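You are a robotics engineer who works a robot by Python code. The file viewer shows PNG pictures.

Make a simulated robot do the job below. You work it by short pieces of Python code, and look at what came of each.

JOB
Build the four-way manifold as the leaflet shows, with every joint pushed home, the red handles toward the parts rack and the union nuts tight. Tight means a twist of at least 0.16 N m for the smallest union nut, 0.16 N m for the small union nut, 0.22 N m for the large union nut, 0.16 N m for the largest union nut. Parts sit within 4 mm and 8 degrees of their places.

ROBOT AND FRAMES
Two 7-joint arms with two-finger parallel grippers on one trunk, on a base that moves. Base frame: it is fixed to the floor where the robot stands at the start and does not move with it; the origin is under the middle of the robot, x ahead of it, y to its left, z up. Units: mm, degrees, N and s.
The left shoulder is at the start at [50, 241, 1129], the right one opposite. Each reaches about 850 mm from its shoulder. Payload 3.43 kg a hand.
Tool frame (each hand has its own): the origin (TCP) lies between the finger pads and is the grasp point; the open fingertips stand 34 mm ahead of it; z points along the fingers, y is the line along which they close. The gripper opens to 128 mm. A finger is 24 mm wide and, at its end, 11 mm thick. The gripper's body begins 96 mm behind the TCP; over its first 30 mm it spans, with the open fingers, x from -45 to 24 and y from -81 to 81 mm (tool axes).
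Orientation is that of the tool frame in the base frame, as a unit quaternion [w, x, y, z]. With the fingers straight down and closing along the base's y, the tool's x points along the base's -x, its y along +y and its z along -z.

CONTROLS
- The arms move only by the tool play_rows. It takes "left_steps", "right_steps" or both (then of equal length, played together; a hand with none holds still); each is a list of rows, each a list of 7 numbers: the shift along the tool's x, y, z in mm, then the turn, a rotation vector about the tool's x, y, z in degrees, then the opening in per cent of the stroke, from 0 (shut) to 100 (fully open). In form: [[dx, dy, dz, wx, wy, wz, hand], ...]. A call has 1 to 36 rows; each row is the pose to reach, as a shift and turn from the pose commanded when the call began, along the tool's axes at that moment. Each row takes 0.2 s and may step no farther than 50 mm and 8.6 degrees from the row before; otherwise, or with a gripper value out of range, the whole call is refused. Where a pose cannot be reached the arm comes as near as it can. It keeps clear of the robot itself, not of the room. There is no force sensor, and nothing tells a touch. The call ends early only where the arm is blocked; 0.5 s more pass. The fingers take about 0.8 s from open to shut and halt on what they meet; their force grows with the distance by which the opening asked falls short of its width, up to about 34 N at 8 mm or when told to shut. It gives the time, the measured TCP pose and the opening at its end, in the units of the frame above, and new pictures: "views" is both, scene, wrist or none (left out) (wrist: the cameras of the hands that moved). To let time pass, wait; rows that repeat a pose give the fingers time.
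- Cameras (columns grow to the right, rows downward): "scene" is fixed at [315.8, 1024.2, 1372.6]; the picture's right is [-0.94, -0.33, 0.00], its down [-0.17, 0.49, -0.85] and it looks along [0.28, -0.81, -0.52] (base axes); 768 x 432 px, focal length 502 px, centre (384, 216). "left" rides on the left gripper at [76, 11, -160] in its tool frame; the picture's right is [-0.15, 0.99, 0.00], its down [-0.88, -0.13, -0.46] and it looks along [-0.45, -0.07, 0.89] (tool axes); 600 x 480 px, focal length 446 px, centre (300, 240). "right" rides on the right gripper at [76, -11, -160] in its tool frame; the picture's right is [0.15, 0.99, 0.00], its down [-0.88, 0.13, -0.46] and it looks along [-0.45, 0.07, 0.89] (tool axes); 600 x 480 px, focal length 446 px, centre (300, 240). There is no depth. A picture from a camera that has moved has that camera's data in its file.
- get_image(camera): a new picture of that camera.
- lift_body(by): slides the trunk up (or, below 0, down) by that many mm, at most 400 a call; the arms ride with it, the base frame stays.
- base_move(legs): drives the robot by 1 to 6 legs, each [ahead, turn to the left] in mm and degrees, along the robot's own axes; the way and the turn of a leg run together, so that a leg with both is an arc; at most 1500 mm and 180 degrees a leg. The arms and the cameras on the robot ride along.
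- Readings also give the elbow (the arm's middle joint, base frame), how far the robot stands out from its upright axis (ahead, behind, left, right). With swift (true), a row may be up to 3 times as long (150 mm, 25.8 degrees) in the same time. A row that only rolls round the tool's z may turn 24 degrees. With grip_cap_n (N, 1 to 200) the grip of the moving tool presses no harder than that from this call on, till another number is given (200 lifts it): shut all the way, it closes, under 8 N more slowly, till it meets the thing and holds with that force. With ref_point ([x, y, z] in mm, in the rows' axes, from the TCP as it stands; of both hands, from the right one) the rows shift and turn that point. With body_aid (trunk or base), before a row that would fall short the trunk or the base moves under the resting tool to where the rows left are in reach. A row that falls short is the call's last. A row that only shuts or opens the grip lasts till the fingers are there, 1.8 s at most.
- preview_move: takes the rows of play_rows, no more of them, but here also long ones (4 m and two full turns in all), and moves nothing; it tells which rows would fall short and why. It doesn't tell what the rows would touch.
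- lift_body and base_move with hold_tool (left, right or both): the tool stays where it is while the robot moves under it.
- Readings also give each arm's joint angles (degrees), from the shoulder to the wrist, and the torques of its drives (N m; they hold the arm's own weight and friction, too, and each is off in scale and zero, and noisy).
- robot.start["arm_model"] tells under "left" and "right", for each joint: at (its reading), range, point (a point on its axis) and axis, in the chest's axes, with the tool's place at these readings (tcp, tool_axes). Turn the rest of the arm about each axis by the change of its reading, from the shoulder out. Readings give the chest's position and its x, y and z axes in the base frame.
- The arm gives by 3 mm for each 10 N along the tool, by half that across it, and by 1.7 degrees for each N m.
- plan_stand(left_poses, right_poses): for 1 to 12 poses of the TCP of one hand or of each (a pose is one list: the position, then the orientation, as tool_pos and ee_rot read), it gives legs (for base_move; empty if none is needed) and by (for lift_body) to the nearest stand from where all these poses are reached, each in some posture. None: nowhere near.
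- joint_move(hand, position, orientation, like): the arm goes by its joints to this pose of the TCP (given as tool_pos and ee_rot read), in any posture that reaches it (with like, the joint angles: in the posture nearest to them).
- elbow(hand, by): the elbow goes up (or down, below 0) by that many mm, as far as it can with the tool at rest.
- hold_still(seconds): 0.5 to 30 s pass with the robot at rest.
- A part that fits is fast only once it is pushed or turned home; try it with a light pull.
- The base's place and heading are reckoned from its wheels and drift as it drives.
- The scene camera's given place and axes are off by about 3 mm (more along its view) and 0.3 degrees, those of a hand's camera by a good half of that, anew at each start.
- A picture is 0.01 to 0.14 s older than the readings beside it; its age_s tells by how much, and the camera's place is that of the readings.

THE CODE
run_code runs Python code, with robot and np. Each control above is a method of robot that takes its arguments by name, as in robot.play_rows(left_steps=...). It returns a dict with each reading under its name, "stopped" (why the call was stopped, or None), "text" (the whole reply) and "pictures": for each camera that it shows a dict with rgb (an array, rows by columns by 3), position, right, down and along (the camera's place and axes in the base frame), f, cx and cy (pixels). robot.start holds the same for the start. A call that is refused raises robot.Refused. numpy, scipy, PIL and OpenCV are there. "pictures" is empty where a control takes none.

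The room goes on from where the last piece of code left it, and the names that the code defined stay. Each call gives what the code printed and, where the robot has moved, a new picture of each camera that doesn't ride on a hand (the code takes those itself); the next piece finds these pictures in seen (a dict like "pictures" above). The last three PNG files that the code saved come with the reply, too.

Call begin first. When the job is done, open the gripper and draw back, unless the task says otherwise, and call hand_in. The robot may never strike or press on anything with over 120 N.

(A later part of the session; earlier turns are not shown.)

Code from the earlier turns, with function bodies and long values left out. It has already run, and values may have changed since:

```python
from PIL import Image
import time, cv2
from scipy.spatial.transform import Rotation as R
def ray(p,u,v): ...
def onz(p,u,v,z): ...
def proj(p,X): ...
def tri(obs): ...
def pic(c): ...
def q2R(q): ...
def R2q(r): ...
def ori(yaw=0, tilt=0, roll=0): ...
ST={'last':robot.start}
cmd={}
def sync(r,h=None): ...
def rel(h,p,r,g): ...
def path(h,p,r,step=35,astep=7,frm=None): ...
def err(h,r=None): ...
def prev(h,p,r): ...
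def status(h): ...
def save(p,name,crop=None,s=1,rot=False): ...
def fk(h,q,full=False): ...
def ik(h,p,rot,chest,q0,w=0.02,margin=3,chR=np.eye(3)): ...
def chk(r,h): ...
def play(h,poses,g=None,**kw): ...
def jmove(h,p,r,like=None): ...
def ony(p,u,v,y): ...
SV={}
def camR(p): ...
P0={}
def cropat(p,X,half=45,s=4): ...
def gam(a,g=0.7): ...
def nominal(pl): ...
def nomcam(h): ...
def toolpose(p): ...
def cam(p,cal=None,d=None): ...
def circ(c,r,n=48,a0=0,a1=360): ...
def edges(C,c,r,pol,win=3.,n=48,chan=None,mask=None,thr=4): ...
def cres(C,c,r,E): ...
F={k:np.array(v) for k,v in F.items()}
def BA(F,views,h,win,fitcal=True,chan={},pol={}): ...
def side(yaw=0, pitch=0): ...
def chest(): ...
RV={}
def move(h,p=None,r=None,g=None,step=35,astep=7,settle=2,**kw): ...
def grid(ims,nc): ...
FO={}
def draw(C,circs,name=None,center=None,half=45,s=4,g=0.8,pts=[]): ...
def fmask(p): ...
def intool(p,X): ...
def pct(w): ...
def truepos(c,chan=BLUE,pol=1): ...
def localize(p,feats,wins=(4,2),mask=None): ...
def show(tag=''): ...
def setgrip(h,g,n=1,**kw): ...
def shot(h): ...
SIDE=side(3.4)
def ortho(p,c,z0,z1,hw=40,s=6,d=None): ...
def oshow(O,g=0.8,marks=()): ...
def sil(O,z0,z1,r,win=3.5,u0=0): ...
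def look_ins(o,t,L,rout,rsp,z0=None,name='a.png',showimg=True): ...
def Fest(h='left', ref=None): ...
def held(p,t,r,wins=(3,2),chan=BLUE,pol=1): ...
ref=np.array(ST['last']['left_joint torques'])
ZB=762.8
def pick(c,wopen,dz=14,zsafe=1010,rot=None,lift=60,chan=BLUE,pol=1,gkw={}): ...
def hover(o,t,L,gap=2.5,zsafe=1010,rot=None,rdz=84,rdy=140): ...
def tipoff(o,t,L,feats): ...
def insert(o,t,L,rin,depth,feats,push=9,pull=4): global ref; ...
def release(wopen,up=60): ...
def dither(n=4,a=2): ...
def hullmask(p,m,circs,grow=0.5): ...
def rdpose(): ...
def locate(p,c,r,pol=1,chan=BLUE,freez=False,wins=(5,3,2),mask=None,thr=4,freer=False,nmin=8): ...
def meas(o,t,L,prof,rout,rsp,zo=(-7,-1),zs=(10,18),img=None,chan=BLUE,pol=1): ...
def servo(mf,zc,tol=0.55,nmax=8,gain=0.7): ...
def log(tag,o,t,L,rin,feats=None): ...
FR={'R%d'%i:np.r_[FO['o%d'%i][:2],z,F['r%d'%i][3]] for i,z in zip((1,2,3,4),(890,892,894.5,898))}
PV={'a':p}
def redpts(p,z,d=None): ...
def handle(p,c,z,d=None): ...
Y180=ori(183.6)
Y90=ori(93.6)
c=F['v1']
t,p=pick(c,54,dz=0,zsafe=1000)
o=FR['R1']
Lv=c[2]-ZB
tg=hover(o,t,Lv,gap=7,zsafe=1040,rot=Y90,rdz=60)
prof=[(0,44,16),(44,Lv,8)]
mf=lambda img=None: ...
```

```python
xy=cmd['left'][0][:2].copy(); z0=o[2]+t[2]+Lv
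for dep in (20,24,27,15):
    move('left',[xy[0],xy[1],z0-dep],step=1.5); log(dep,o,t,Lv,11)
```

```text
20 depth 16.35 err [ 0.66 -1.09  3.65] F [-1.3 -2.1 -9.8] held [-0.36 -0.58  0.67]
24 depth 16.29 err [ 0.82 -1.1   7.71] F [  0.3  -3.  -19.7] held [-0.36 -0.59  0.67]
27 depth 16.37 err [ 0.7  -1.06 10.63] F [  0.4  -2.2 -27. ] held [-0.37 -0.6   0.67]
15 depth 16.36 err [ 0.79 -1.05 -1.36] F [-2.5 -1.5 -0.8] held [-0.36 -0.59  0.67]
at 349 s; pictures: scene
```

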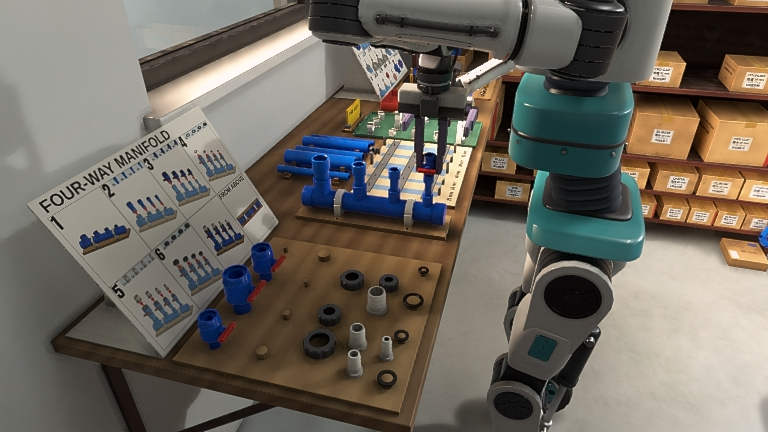

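```python
def insert(o,t,L,rin,depth,feats=None,push=11,pull=4):
    global ref
    ref=np.array(ST['last']['left_joint torques']); xy=cmd['left'][0][:2].copy(); z0=o[2]+t[2]+L
    def go(dep): move('left',[xy[0],xy[1],z0-dep],step=1.5); P=log(round(dep,1),o,t,L,rin,feats); return z0-P[2]
    d=go(4)
    if d<2: raise RuntimeError('did not enter')
    d=go(depth-3)
    d=go(depth+4); d1=go(depth+push-3); d2=go(depth+push+1)
    if d2<depth-2.5 or d2-d1>1.5: raise RuntimeError('not sure that it is home')
    d3=go(d2-pull); 
    move('left',[xy[0],xy[1],z0-d2],step=1.5)
    return d2,d3
release(48)
c=F['v2']; t,p=pick(c,56,dz=0,zsafe=1000)
o=FR['R2']; Lv=c[2]-ZB
tg=hover(o,t,Lv,gap=7,zsafe=1040,rot=Y90,rdz=60); dither(2)
prof=[(0,48,18),(48,Lv,10)]
mf=lambda img=None: meas(o,t,Lv,prof,13.7,10.1,zo=(-10,-3),zs=(4,9),img=img)
print(servo(mf,tg[2]+4)); d=mf('a.png')
```

```text
hover [-0.73  0.37 42.13] 72 0.16
down [-1.8   0.33  1.  ] 69 0.16
down [0.61 0.76 0.05] 71 0.24
down [ 0.17 -0.15  0.42] 71 0.13
gripped 34.9 [ 0.09 -0.46  0.37] 59 0.17
lifted 34.9 [ 0.07 -0.46  0.37]
  left [-0.05  0.76  7.36] 0 9 side [-0.42, 13.91, -0.24, 10.38] du 0.18 True ->  [0.14 0.77 7.36]
  left [-0.01  0.51  2.92] 0 9 side [-0.3, 13.91, -0.13, 10.32] du 0.17 True ->  [0.14 0.52 2.92]
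True
  left [-0.01  0.51  2.92] 0 9 side [-0.31, 13.91, -0.11, 10.33] du 0.20 True ->  [0.17 0.52 2.92]
at 378 s; pictures: scene, a.png
```

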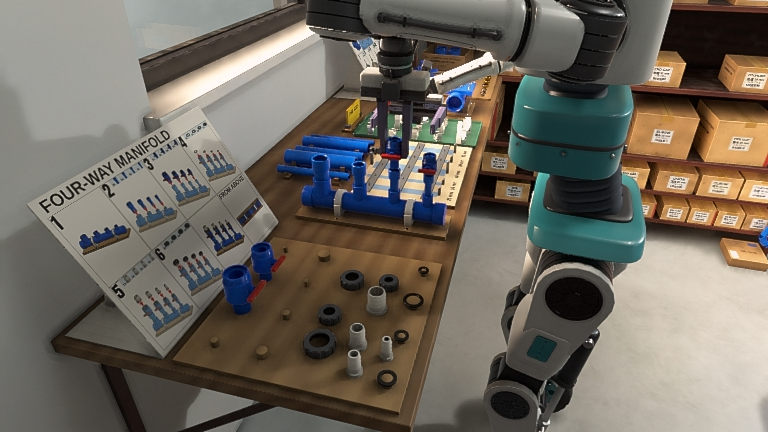

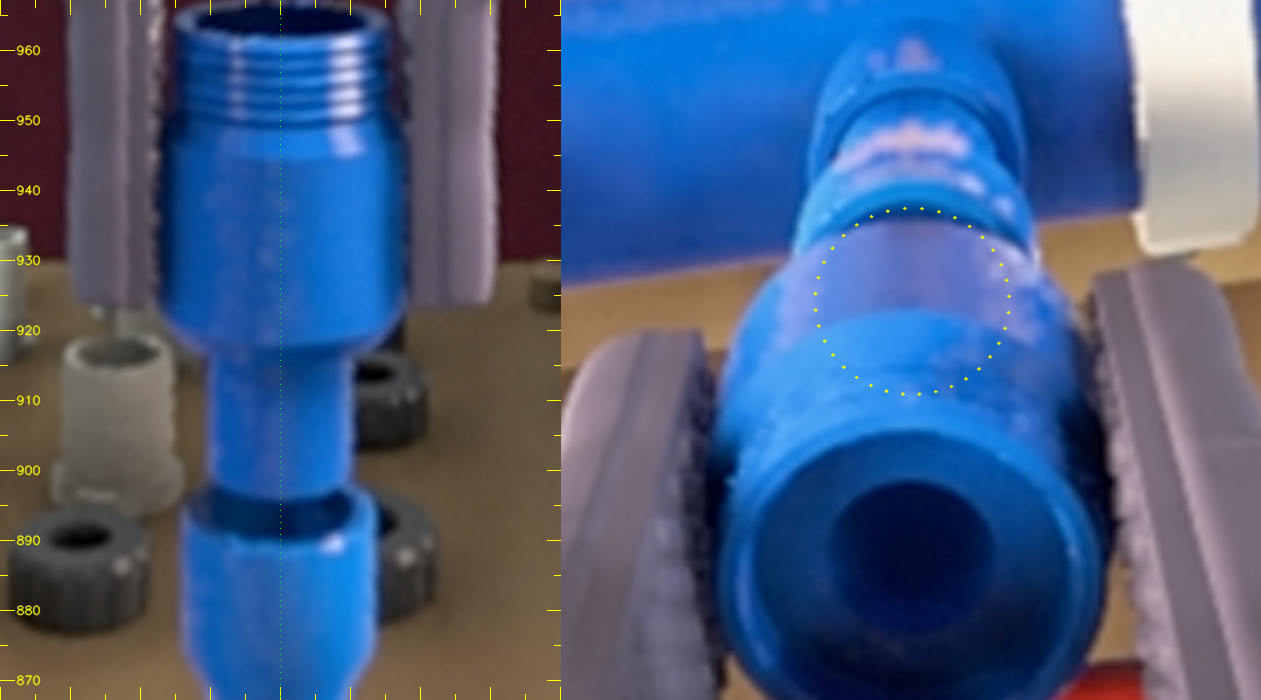

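```python
print(insert(o,t,Lv,13,16)); d=mf('b.png')
release(52)
c=F['v3']; t,p=pick(c,60,dz=0,zsafe=1010)
o=FR['R3']; Lv=c[2]-ZB
tg=hover(o,t,Lv,gap=7,zsafe=1050,rot=Y90,rdz=60); dither(2)
prof=[(0,53,20.5),(53,Lv,12.5)]
mf=lambda img=None: meas(o,t,Lv,prof,16.3,12.7,zo=(-10,-3),zs=(5,10),img=img)
print(servo(mf,tg[2]+4)); d=mf('a.png')
```

```text
4 depth 5.28 err [ 1.05  1.14 -1.28] F [ 0.4  0.  -0.8] held [ 0.2  -0.65  0.37]
13 depth 10.01 err [-0.04  0.33  2.99] F [ 1.3 -1.2 -6.5] held [ 0.2  -0.65  0.37]
20 depth 11.61 err [-0.1  -0.72  8.39] F [  3.   -2.5 -15.9] held [ 0.21 -0.62  0.37]
24 depth 16.73 err [ 0.69 -0.9   7.27] F [  1.4  -3.6 -17.4] held [ 0.21 -0.63  0.37]
28 depth 17.02 err [ 0.58 -1.03 10.98] F [  1.7  -3.3 -23.9] held [ 0.23 -0.65  0.37]
13.0 depth 16.97 err [ 0.65 -0.24 -3.95] F [1.4 2.3 8. ] held [ 0.22 -0.61  0.37]
(np.float64(17.01818161868539), np.float64(16.96568846922014))
  left [  0.21  -1.39 -17.14] 0 9 side [-1.06, 13.87, -0.86, 12.57] du 0.20 False ->  [  0.21  -1.39 -17.14]
hover [-1.1  -0.01 42.29] 72 0.19
down [-0.14  0.04 -0.32] 69 0.14
gripped 39.8 [-0.24 -0.46 -0.21] 58 0.33
lifted 39.8 [-0.18 -0.51 -0.21]
  left [1.73 0.36 7.82] 0 9 side [-0.73, 16.41, 0.51, 12.86] du 1.24 True ->  [1.22 0.33 7.82]
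  left [ 0.81 -0.15  3.42] 0 9 side [-0.9, 16.4, -0.55, 12.87] du 0.35 True ->  [ 0.36 -0.18  3.42]
True
  left [ 0.81 -0.15  3.42] 0 9 side [-0.9, 16.4, -0.55, 12.87] du 0.35 True ->  [ 0.36 -0.18  3.42]
at 415 s; pictures: scene, b.png, a.png
```

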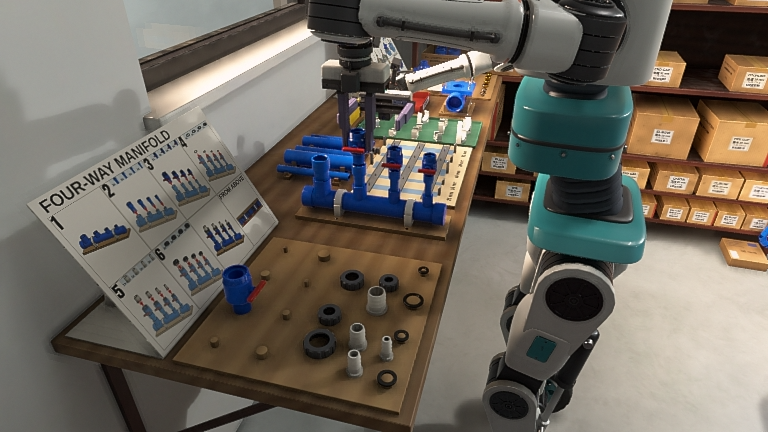

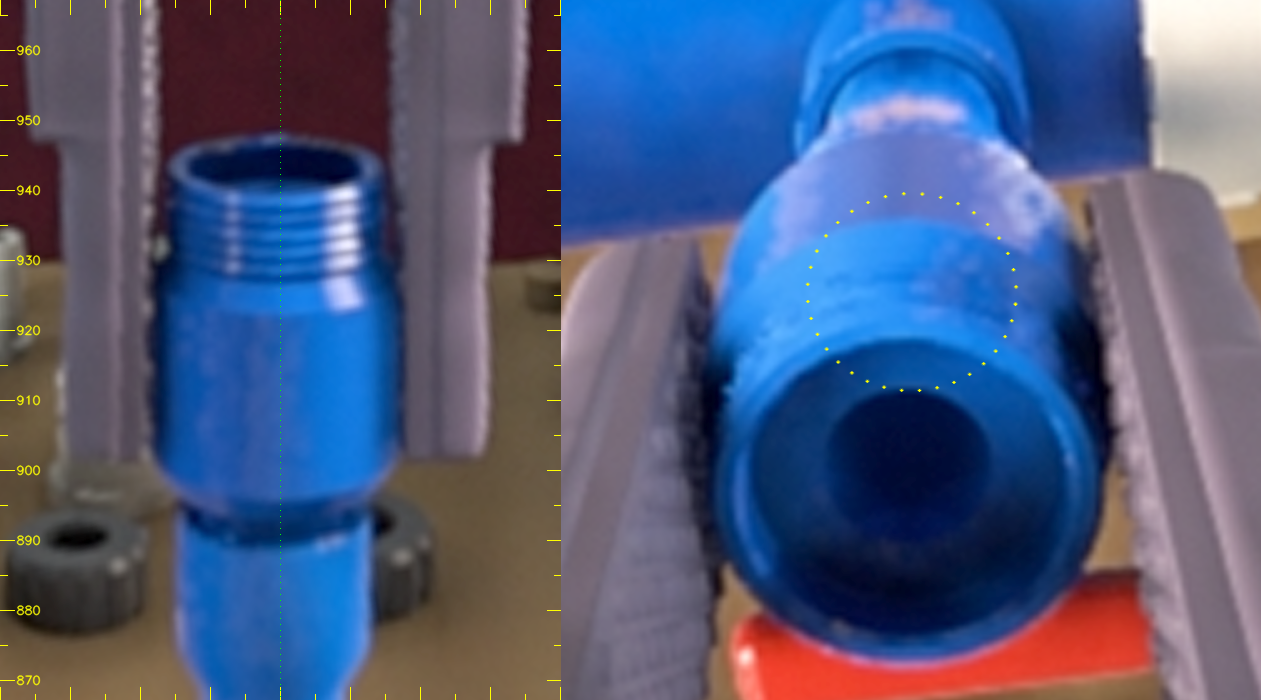

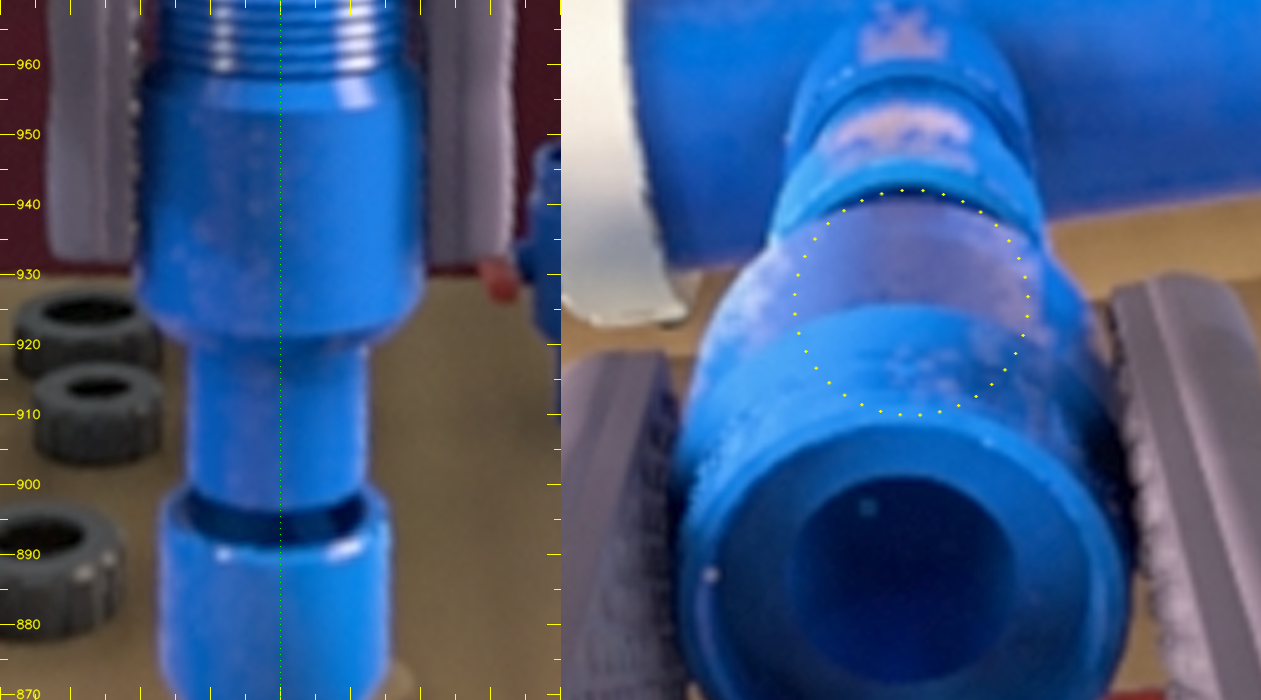

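```python
print(insert(o,t,Lv,15.5,18.5,push=13)); d=mf('b.png')
release(58)
c=F['v4']; t,p=pick(c,68,dz=0,zsafe=1020)
o=FR['R4']; Lv=c[2]-ZB
tg=hover(o,t,Lv,gap=7,zsafe=1055,rot=Y90,rdz=60,rdy=135); dither(2); status('left')
prof=[(0,60,24),(60,Lv,16)]
mf=lambda img=None: meas(o,t,Lv,prof,19.8,16.3,zo=(-12,-4),zs=(6,12),img=img)
print(servo(mf,tg[2]+4)); d=mf('a.png')
```

```text
4 depth 4.06 err [ 1.59  0.65 -0.06] F [-0.1 -0.1  0.1] held [-0.13 -0.68 -0.21]
15.5 depth 12.85 err [ 1.9  -0.    2.65] F [ 2.2 -0.8 -7.2] held [-0.13 -0.65 -0.21]
22.5 depth 14.79 err [ 1.57 -0.54  7.71] F [  1.5  -0.4 -15.8] held [-0.12 -0.67 -0.21]
28.5 depth 18.93 err [ 1.25 -0.67  9.57] F [  0.7  -2.5 -20.3] held [-0.12 -0.67 -0.21]
32.5 depth 18.94 err [ 1.32 -0.68 13.56] F [  2.1  -4.3 -29.1] held [-0.12 -0.64 -0.21]
14.9 depth 18.31 err [ 1.8  -0.64 -3.37] F [0.5 0.9 9.2] held [-0.12 -0.66 -0.21]
(np.float64(18.936469780283915), np.float64(18.30744599056527))
  left [  0.75  -1.22 -18.31] 0 9 side [-0.03, 16.4, 2.02, 13.83] du 2.05 False ->  [  0.75  -1.22 -18.31]
hover [ 0.18 -0.72 42.37] 72 0.24
down [-0.75 -0.24  0.54] 68 0.14
down [-0.58 -0.42  0.52] 70 0.12
gripped 46.9 [-0.62 -0.52  0.52] 55 0.19
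lifted 46.9 [-0.59 -0.53  0.52]
left pos [780.5, 109.3, 988.0] err [ 1.5  -0.88 -1.41] [0.08 0.08 0.13] w 46.9 q [96.1, 11.7, -101.9, 68.4, -80.4, 82.6, -29.9] tq [16.63, -0.35, 6.23, -1.48, 0.19, 0.08, 0.04] elb [600.9, 347.1, 1263.2]
  left [ 1.5  -0.64  5.6 ] 0 9 side [-1.81, 19.87, -0.38, 16.32] du 1.43 True ->  [ 1.47 -0.65  5.6 ]
  left [-0.29  0.27  2.58] 0 9 side [-1.78, 19.86, -1.69, 16.32] du 0.09 True ->  [0.07 0.29 2.58]
True
  left [-0.29  0.27  2.58] 0 9 side [-1.78, 19.85, -1.68, 16.3] du 0.10 True ->  [0.08 0.29 2.58]
at 456 s; pictures: scene, b.png, a.png
```

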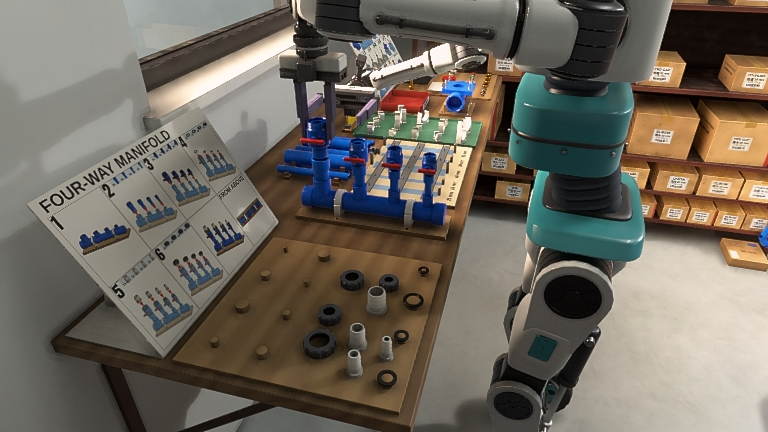

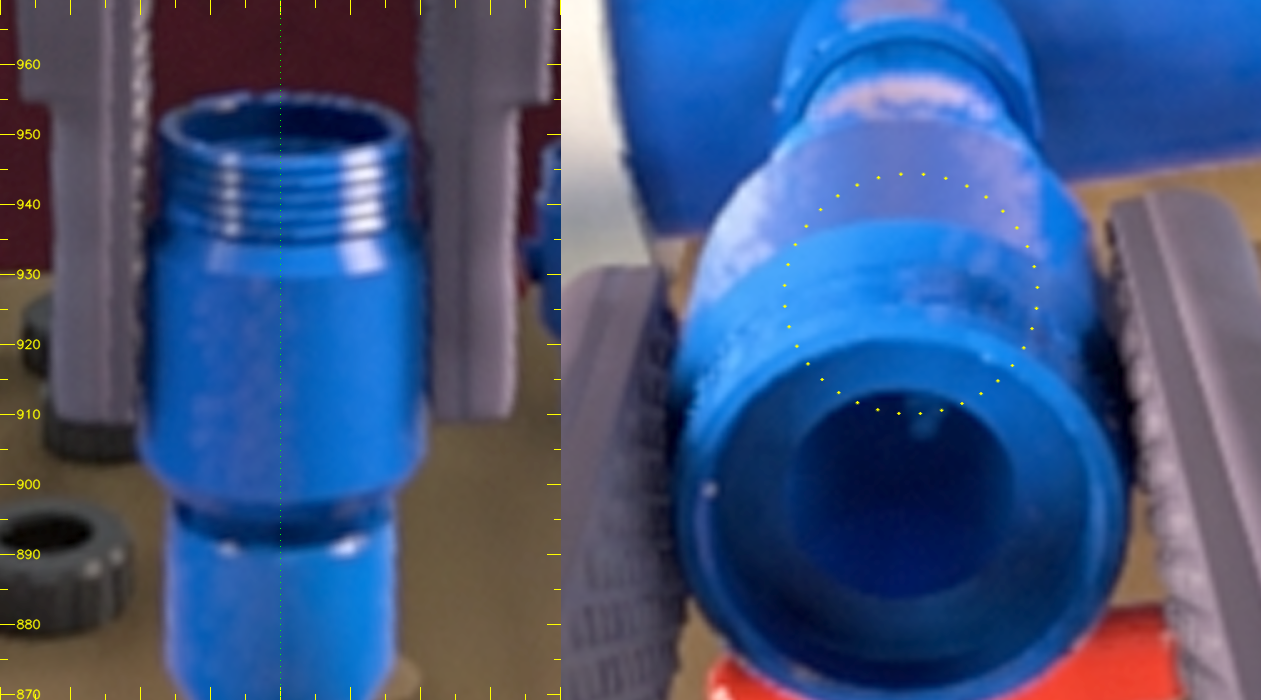

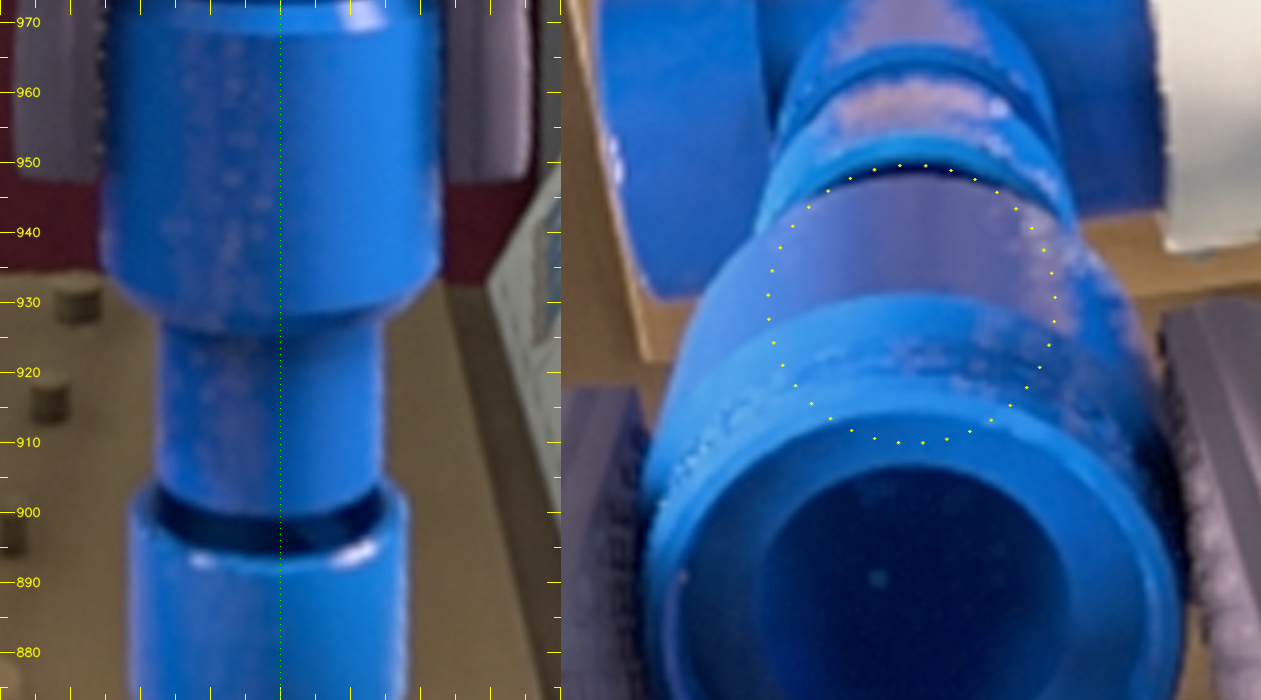

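```python
print(insert(o,t,Lv,19,22,push=13))
release(66,up=85)
move('right',[665,-85,1010],SIDE)
VV={}
move('left',[740,130,1045],ori(100),g=100); VV['b']=shot('left')
move('left',[760,112,1045],Y180); VV['a']=shot('left')
move('left',[600,105,1035],Y180); VV['d']=shot('left')
move('left',[590,125,1030],ori(100)); VV['c']=shot('left')
move('left',[590,90,1030],ori(260)); VV['e']=shot('left')
move('left',[720,110,1045],ori(260)); VV['f']=shot('left'); status('left')
RV['c']=shot('right')
DEP={1:14,2:16,3:18.5,4:22}
FV={'V%d'%i:np.r_[FR['R%d'%i][:2],FR['R%d'%i][2]-DEP[i]+F['v%d'%i][2]-ZB,F['v%d'%i][3]] for i in (1,2,3,4)}
for win in (4,3,2): print(BA(FV,list(VV.values()),'left',win,fitcal=False))
for i in (1,2,3,4): print(FV['V%d'%i],FV['V%d'%i][:3]-FR['R%d'%i][:3], 'depth',F['v%d'%i][2]-ZB-(FV['V%d'%i][2]-FR['R%d'%i][2]))
def handle(p,c,z,d=None):
    X=redpts(p,z,d)[:,:2]-c[:2]; X=X[np.hypot(*X.T)<48]
    if len(X)<200: return None
    (mx,my),(a,b),ang=cv2.minAreaRect(X.astype(np.float32))
    w,v=np.linalg.eigh(np.cov(X.T)); nrm=v[:,0]*np.sign(v[:,0]@X.mean(0))
    return round(float(np.degrees(np.arctan2(nrm[1],nrm[0]))%360),1),round(max(a,b),1),round(min(a,b),1),np.round([mx,my],1),len(X)
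for n,dz,ks in (('V1',26,'e'),('V2',28,'e'),('V3',31,'ef'),('V4',36,'f')):
    for k in ks: print(n,k,handle(VV[k],FV[n],FV[n][2]-dz,VV[k]['d']))
save(RV['c'],'a.png',s=2); Image.fromarray(grid([VV[k]['rgb'][:370] for k in 'ef'],2)).save('b.png')
```

```text
4 depth 4.62 err [ 1.76  1.8  -0.62] F [-0.3 -0.7  0.3] held [-0.5  -0.63  0.52]
19 depth 16.61 err [ 1.67 -1.07  2.39] F [ 1.4 -0.9 -5.3] held [-0.51 -0.63  0.52]
26 depth 18.39 err [ 1.02 -0.57  7.61] F [  2.1  -1.9 -16.3] held [-0.5  -0.62  0.52]
32 depth 23.21 err [ 0.66 -0.4   8.79] F [  1.   -1.3 -16.4] held [-0.49 -0.62  0.52]
36 depth 23.18 err [ 0.54 -0.4  12.82] F [  1.9  -2.3 -24.1] held [-0.48 -0.64  0.52]
19.2 depth 23.19 err [ 1.35  0.21 -4.  ] F [0.6 0.2 8.9] held [-0.48 -0.64  0.52]
(np.float64(23.183518791003962), np.float64(23.187971529386914))
left pos [721.9, 109.5, 1047.0] err [ 1.9 -0.5  2. ] [-0.09 -0.07  0.02] w 128.0 q [112.2, 15.2, -111.8, 84.8, -66.7, 77.4, 143.7] tq [14.45, 0.43, 5.52, -2.2, 0.12, 0.09, 0.12] elb [578.6, 364.0, 1338.4]
(16, np.float64(0.39254658329566827), array([2.  , 2.  , 2.  , 0.25, 0.25, 0.25, 0.5 ]))
(16, np.float64(0.3404888355237902), array([2.  , 2.  , 2.  , 0.25, 0.25, 0.25, 0.5 ]))
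(16, np.float64(0.2826287154160217), array([2.  , 2.  , 2.  , 0.25, 0.25, 0.25, 0.5 ]))
[534.55  95.16 935.66  11.03] [ 0.33 -0.46 46.32] depth 13.549939230278824
[609.45  99.39 941.85  13.02] [ 0.1  -0.86 49.73] depth 15.939217973759128
[689.41 105.23 949.08  15.61] [ 0.14  0.   54.89] depth 18.3419932145041
[779.27 110.65 959.3   19.13] [-0.22 -0.16 61.16] depth 22.587581855816893
V1 e (93.9, 38.4, 11.2, array([-2.2, 26.8]), 987)
V2 e (94.3, 41.4, 10.1, array([-2.1, 28.5]), 1226)
V3 e (91.5, 47.0, 10.6, array([-2.3, 31.3]), 1638)
V3 f (93.9, 47.0, 10.1, array([-2.7, 31.1]), 1135)
V4 f (93.6, 55.2, 10.7, array([-1.8, 34.6]), 1704)
at 488 s; pictures: scene, a.png, b.png
```

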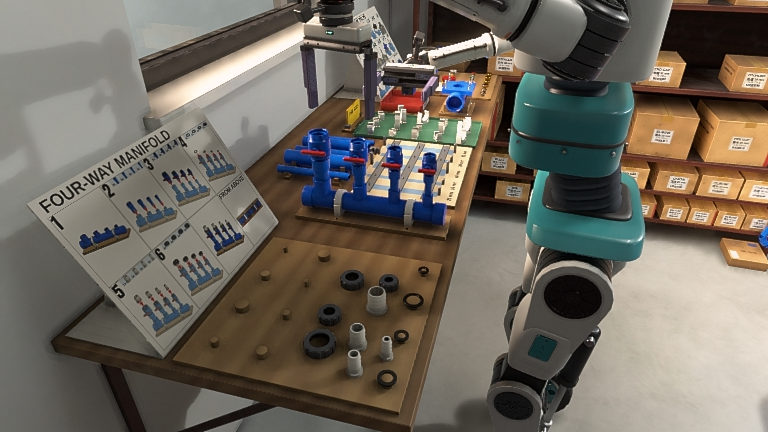

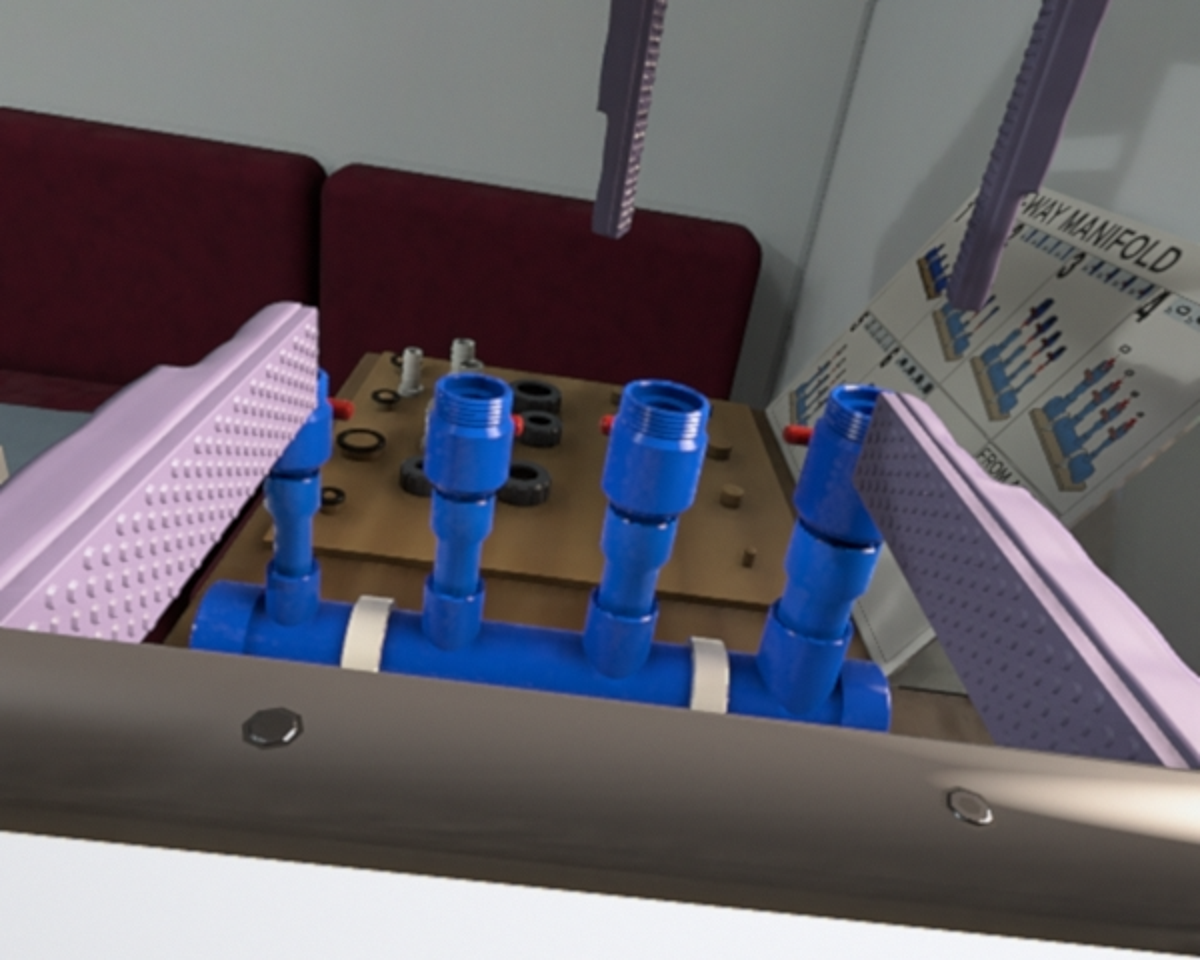

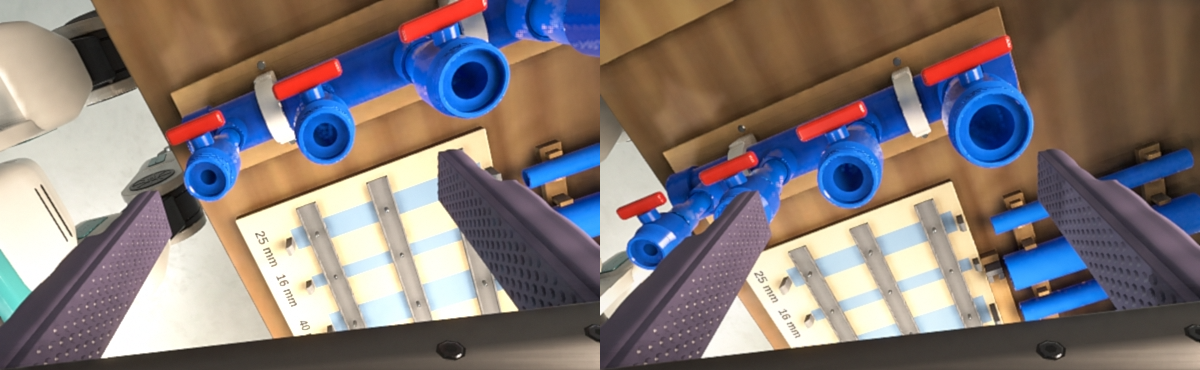

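```python
move('left',[620,300,1045],Y180)
move('left',[520,300,900],Y180); SV['n']=shot('left'); status('left')
move('left',[500,310,880],ori(260)); SV['o']=shot('left'); status('left')
move('left',[500,470,880],ori(260)); SV['p']=shot('left'); status('left')
move('left',[510,500,880],Y180); SV['q']=shot('left'); status('left')
move('left',[500,520,880],ori(90)); SV['r']=shot('left'); status('left')
move('left',[500,330,880],ori(90)); SV['s']=shot('left'); status('left')
Image.fromarray(grid([SV[k]['rgb'][:370] for k in 'nopqrs'],2)).save('a.png')
```

```text
left pos [519.5, 297.9, 898.7] err [-0.5 -2.1 -1.3] [-0.    0.11  0.18] w 128.0 q [98.7, 61.9, -124.6, 139.8, -108.5, 69.8, 84.6] tq [8.67, -0.75, 4.56, 0.92, 0.24, 0.08, 0.01] elb [456.1, 569.9, 1242.9]
left pos [501.4, 310.6, 880.6] err [1.4 0.6 0.6] [-0.16  0.01  0.02] w 128.0 q [89.4, 67.0, -120.9, 141.6, -115.8, 71.2, 159.8] tq [7.91, 0.08, 4.09, 1.92, 0.2, 0.15, 0.0] elb [432.3, 584.7, 1219.6]
left pos [501.0, 471.0, 880.0] err [1. 1. 0.] [-0.25 -0.06 -0.14] w 128.0 q [91.1, 100.6, -116.6, 131.2, -107.5, 71.1, 114.3] tq [3.3, -0.71, 4.39, 1.44, 0.07, 0.13, 0.1] elb [258.8, 617.5, 1222.8]
left pos [510.2, 500.3, 880.8] err [0.2 0.3 0.8] [-0.    0.11  0.07] w 128.0 q [85.4, 101.2, -109.8, 126.3, -104.1, 70.2, 31.9] tq [3.12, 1.01, 5.15, 1.06, 0.02, 0.08, 0.08] elb [251.5, 615.2, 1223.6]
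left pos [499.8, 519.4, 880.2] err [-0.2 -0.6  0.2] [-0. -0. -0.] w 128.0 q [79.3, 104.6, -104.1, 125.3, -102.5, 68.6, -66.5] tq [3.21, 2.06, 5.2, 0.72, 0.2, 0.09, 0.04] elb [236.8, 614.7, 1229.2]
left pos [500.3, 332.0, 882.5] err [0.3 2.  2.5] [ 0.16 -0.    0.  ] w 128.0 q [77.2, 74.5, -106.7, 141.7, -115.5, 75.4, -18.1] tq [6.37, 1.77, 4.46, 1.42, 0.25, -0.02, 0.0] elb [397.1, 599.9, 1202.7]
at 506 s; pictures: scene, a.png
```

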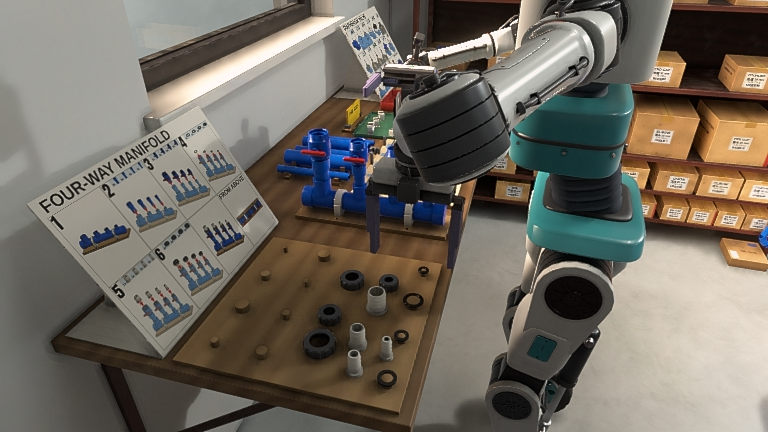

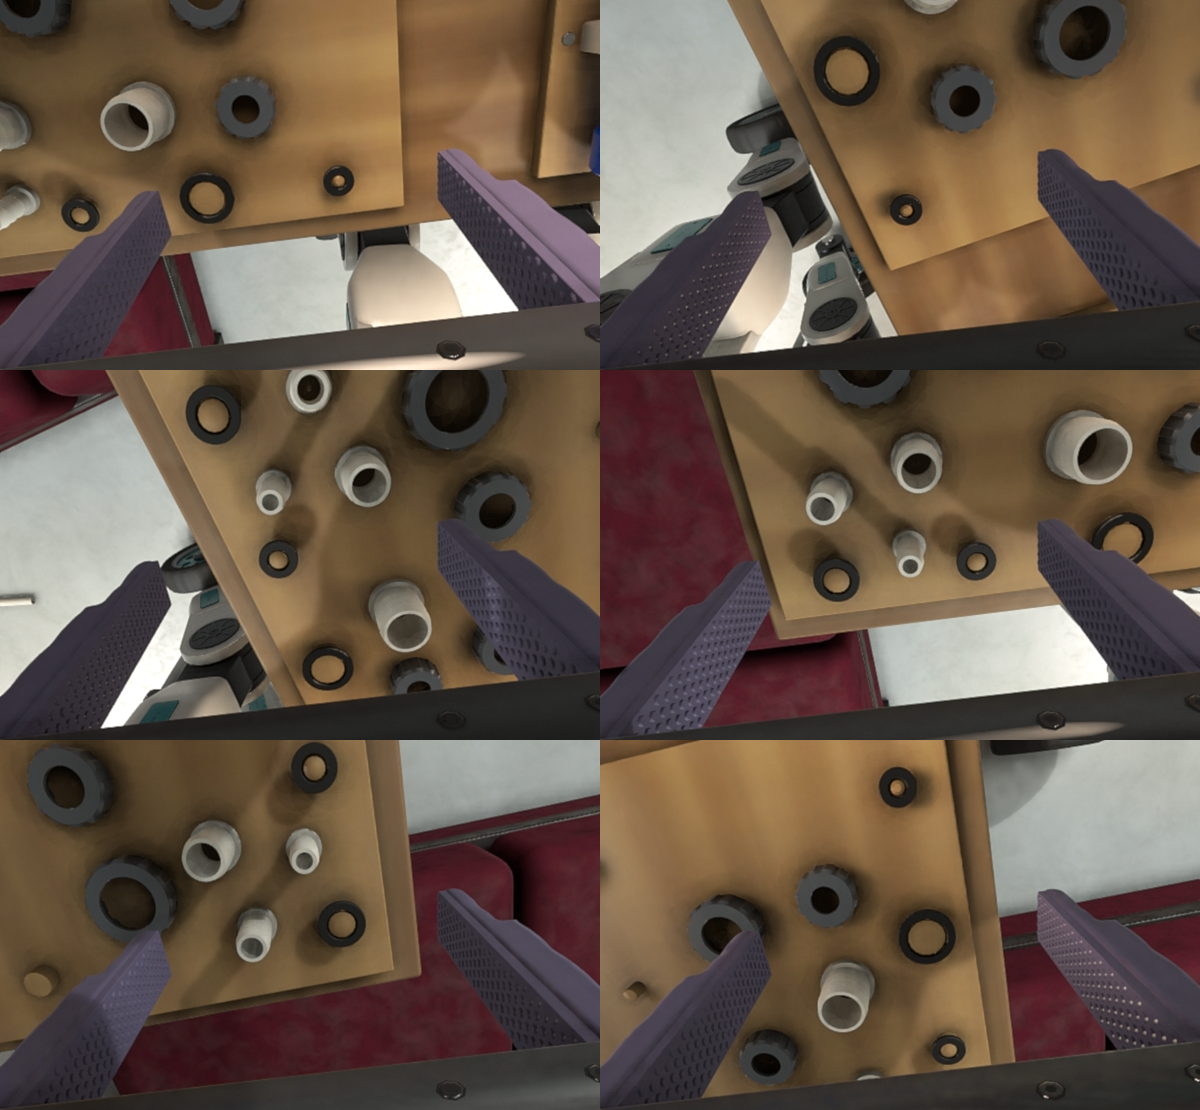

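```python
FS={'s1':np.array([492.5,271,774,9.5]),'s2':np.r_[P0['s2'][:2],774,11.5],'s3':np.r_[P0['s3'][:2],774,14],'s4':np.r_[P0['s4'][:2],774,17.5]}
X,res=tri([(cam(SV['n']),338,181),(cam(SV['o']),305,209),(cam(SV['s']),298,47)]); print(X,res); FS['s1'][:2]=X[:2]
for n,rr in (('t1',4.5),('t2',6.3),('t3',8.7),('t4',12.3)): FS[n]=np.r_[P0[n][:2],803,rr]
for n in ('n1','n2','n3','n4'): FS[n]=F[n].copy()
vs=[SV[k] for k in 'nopqrs']
for win in (4,3,2,1.5): print(BA(FS,vs,'left',win,fitcal=False))
for n in FS: print(n,FS[n])
ims=[draw(cam(SV[k],d=SV[k]['d']),[(FS[n][:3],FS[n][3])],center=FS[n][:3],half=45,s=4) for k,n in (('s','s1'),('r','s2'),('p','s3'),('o','s4'),('p','t1'),('q','t2'),('q','t3'),('s','t4'))]
Image.fromarray(grid(ims,4)).save('a.png')
```

```text
[493.24 273.81 776.26] [array([-0.4, -0.1]), array([0. , 0.2]), array([ 0.1, -0.2])]
(38, np.float64(0.47576355046039737), array([2.  , 2.  , 2.  , 0.25, 0.25, 0.25, 0.5 ]))
(39, np.float64(0.3622099599887262), array([2.  , 2.  , 2.  , 0.25, 0.25, 0.25, 0.5 ]))
(39, np.float64(0.31373518257853594), array([2.  , 2.  , 2.  , 0.25, 0.25, 0.25, 0.5 ]))
(39, np.float64(0.28659185695826744), array([2.  , 2.  , 2.  , 0.25, 0.25, 0.25, 0.5 ]))
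s1 [493.21 273.76 776.5   10.51]
s2 [482.1  452.82 776.17  12.72]
s3 [476.5  542.45 776.32  15.14]
s4 [487.47 363.13 777.38  18.26]
t1 [493.41 494.35 804.73   4.39]
t2 [529.81 538.55 805.     6.37]
t3 [545.17 486.46 805.23   8.86]
t4 [545.83 393.85 804.83  12.33]
n1 [545.37 328.68 782.22   8.44]
n2 [614.67 442.81 782.18  10.53]
n3 [613.3  342.42 782.74  13.04]
n4 [601.85 509.57 781.8   16.58]
at 506 s; pictures: a.png
```

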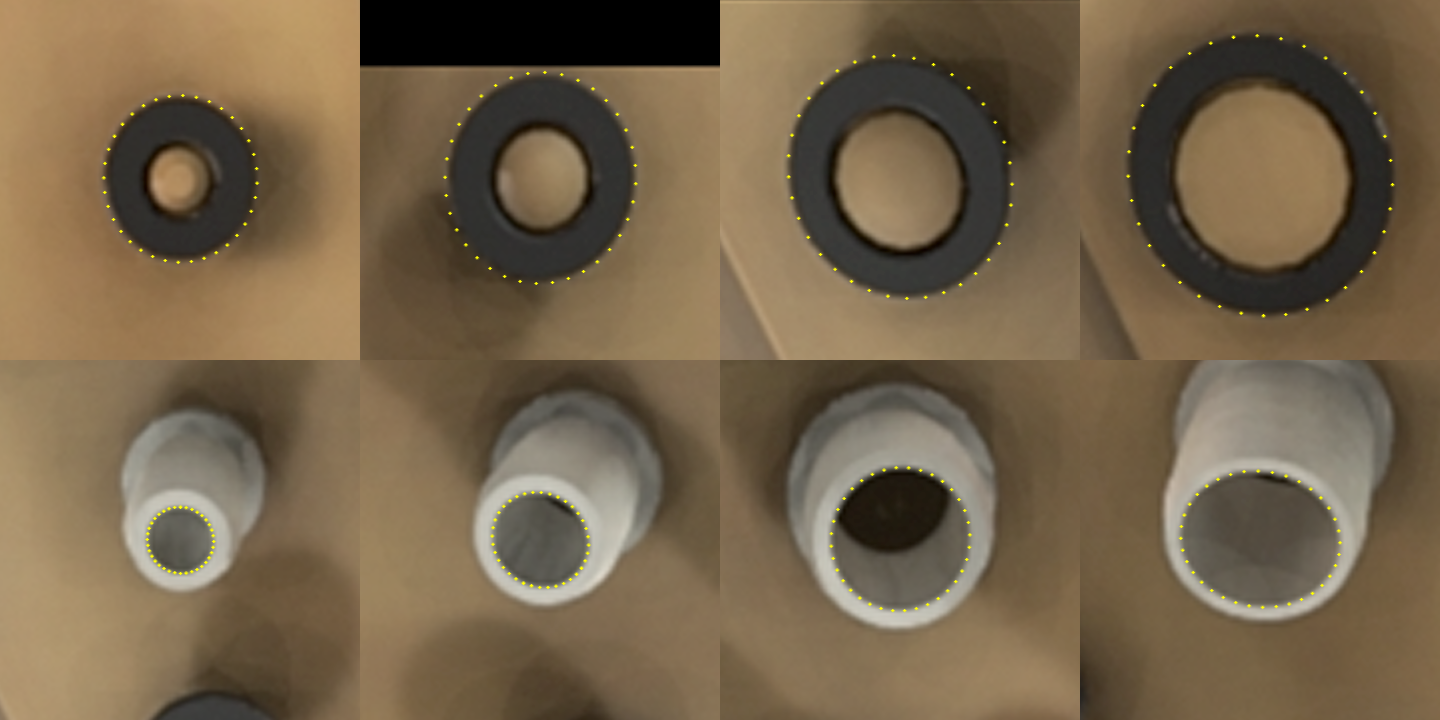

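```python
move('left',[540,380,920],Y180)
rt=Y180*R.from_euler('y',-45,degrees=True)
print(prev('left',[620,400,850],rt))
```

```text
every row is in reach
at 509 s; pictures: scene
```

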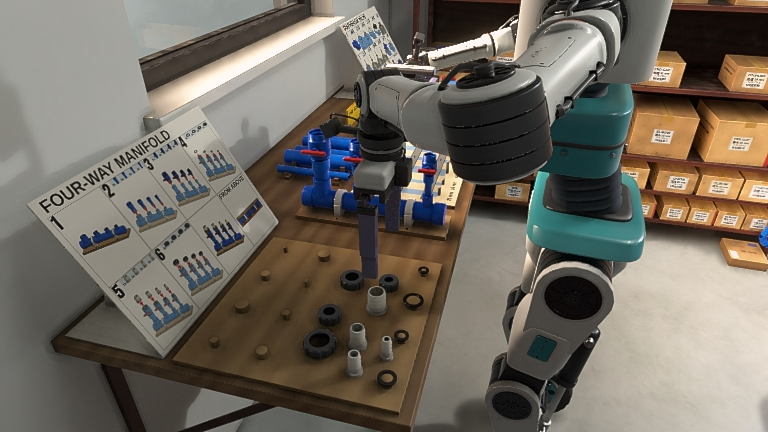

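```python
move('left',[600,350,910],Y180*R.from_euler('y',-20,degrees=True))
move('left',[600,330,850],rt); status('left')
p=shot('left'); PV['b']=p; save(p,'a.png',s=2,rot=True)
ims=[oshow(ortho(p,FS[n],750,815,hw=25,s=7)) for n in ('s1','s4','n1','t4')]
Image.fromarray(np.hstack(ims)).save('b.png')
```

```text
left pos [600.4, 330.0, 852.0] err [0.4 0.  2. ] [0.13 0.18 0.31] w 128.0 q [68.9, 38.8, -95.2, 70.4, -72.7, 103.7, 36.8] tq [14.27, 2.03, 5.09, 0.69, 0.52, 0.62, 0.1] elb [530.7, 481.8, 1136.9]
at 512 s; pictures: scene, a.png, b.png
```

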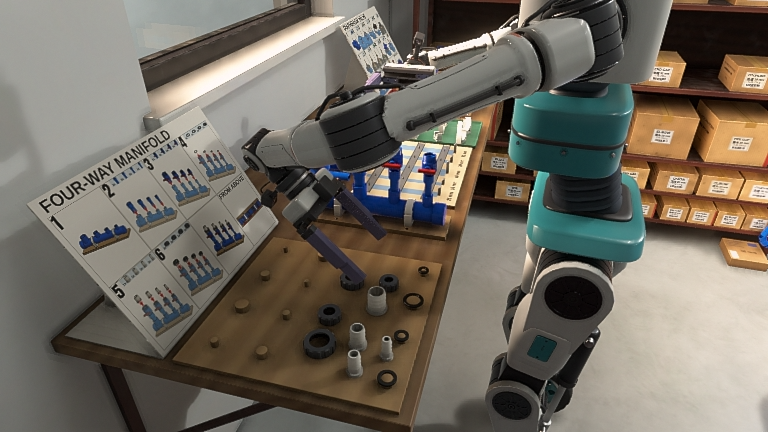

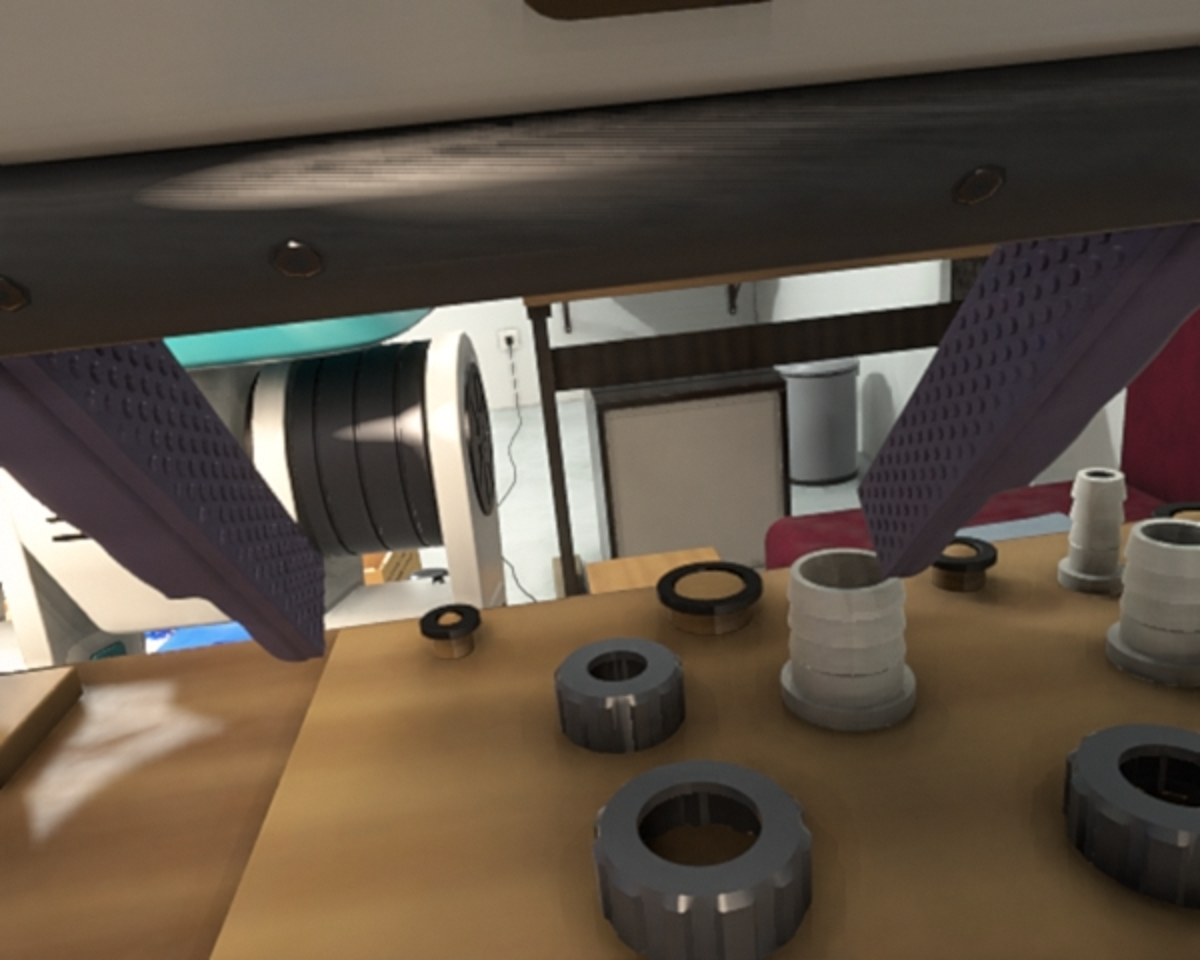

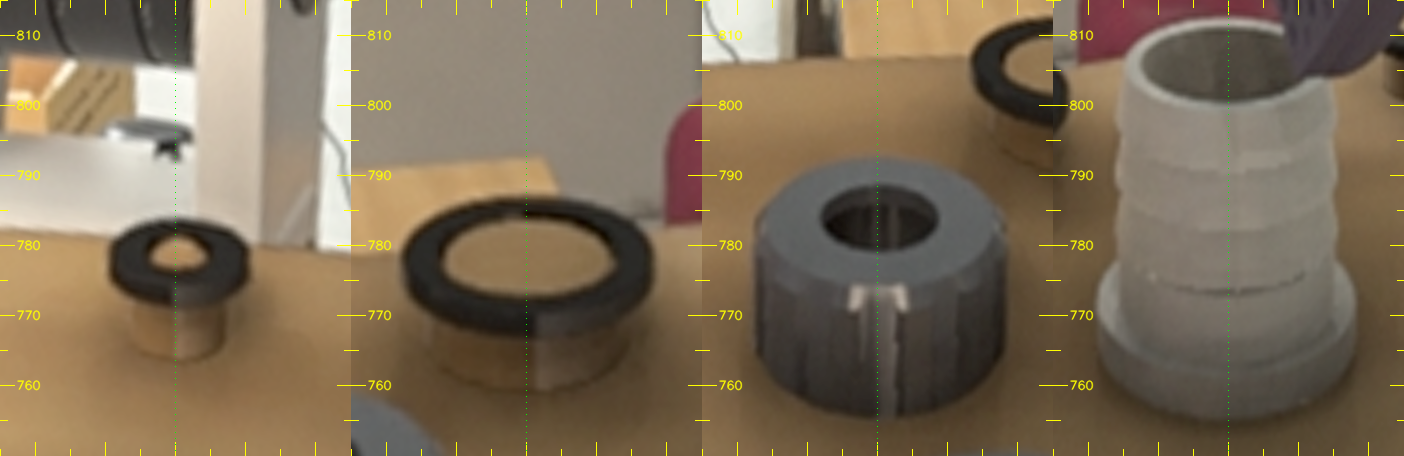

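```python
move('left',[600,330,920],Y180*R.from_euler('y',-20,degrees=True))
move('left',[640,300,1050],Y180)
move('left',[650,120,1040],Y90)
move('right',[655,-50,985],SIDE)
ims=[];ims2=[]
for w in (128,80,40,20):
    setgrip('left',pct(w),n=4); pl=shot('left'); pr=shot('right'); P,Rt=pl['T']; ww=pl['w']/2
    pts=[P+Rt.apply([x,s*ww,34]) for x in(12,-12) for s in(-1,1)]
    ims.append(draw(cam(pl),[],center=P+Rt.apply([0,-ww,34]),half=40,s=4,pts=pts))
    ims2.append(draw(cam(pr),[],center=P+Rt.apply([0,-ww,34]),half=40,s=4,pts=pts))
    print(w,pl['w'],P)
Image.fromarray(grid(ims+ims2,4)).save('a.png')
```

```text
128 128.0 [ 648.87  121.15 1038.37]
80 80.5 [ 648.87  121.15 1038.37]
40 40.2 [ 648.87  121.15 1038.37]
20 20.5 [ 648.87  121.15 1038.37]
at 526 s; pictures: scene, a.png
```

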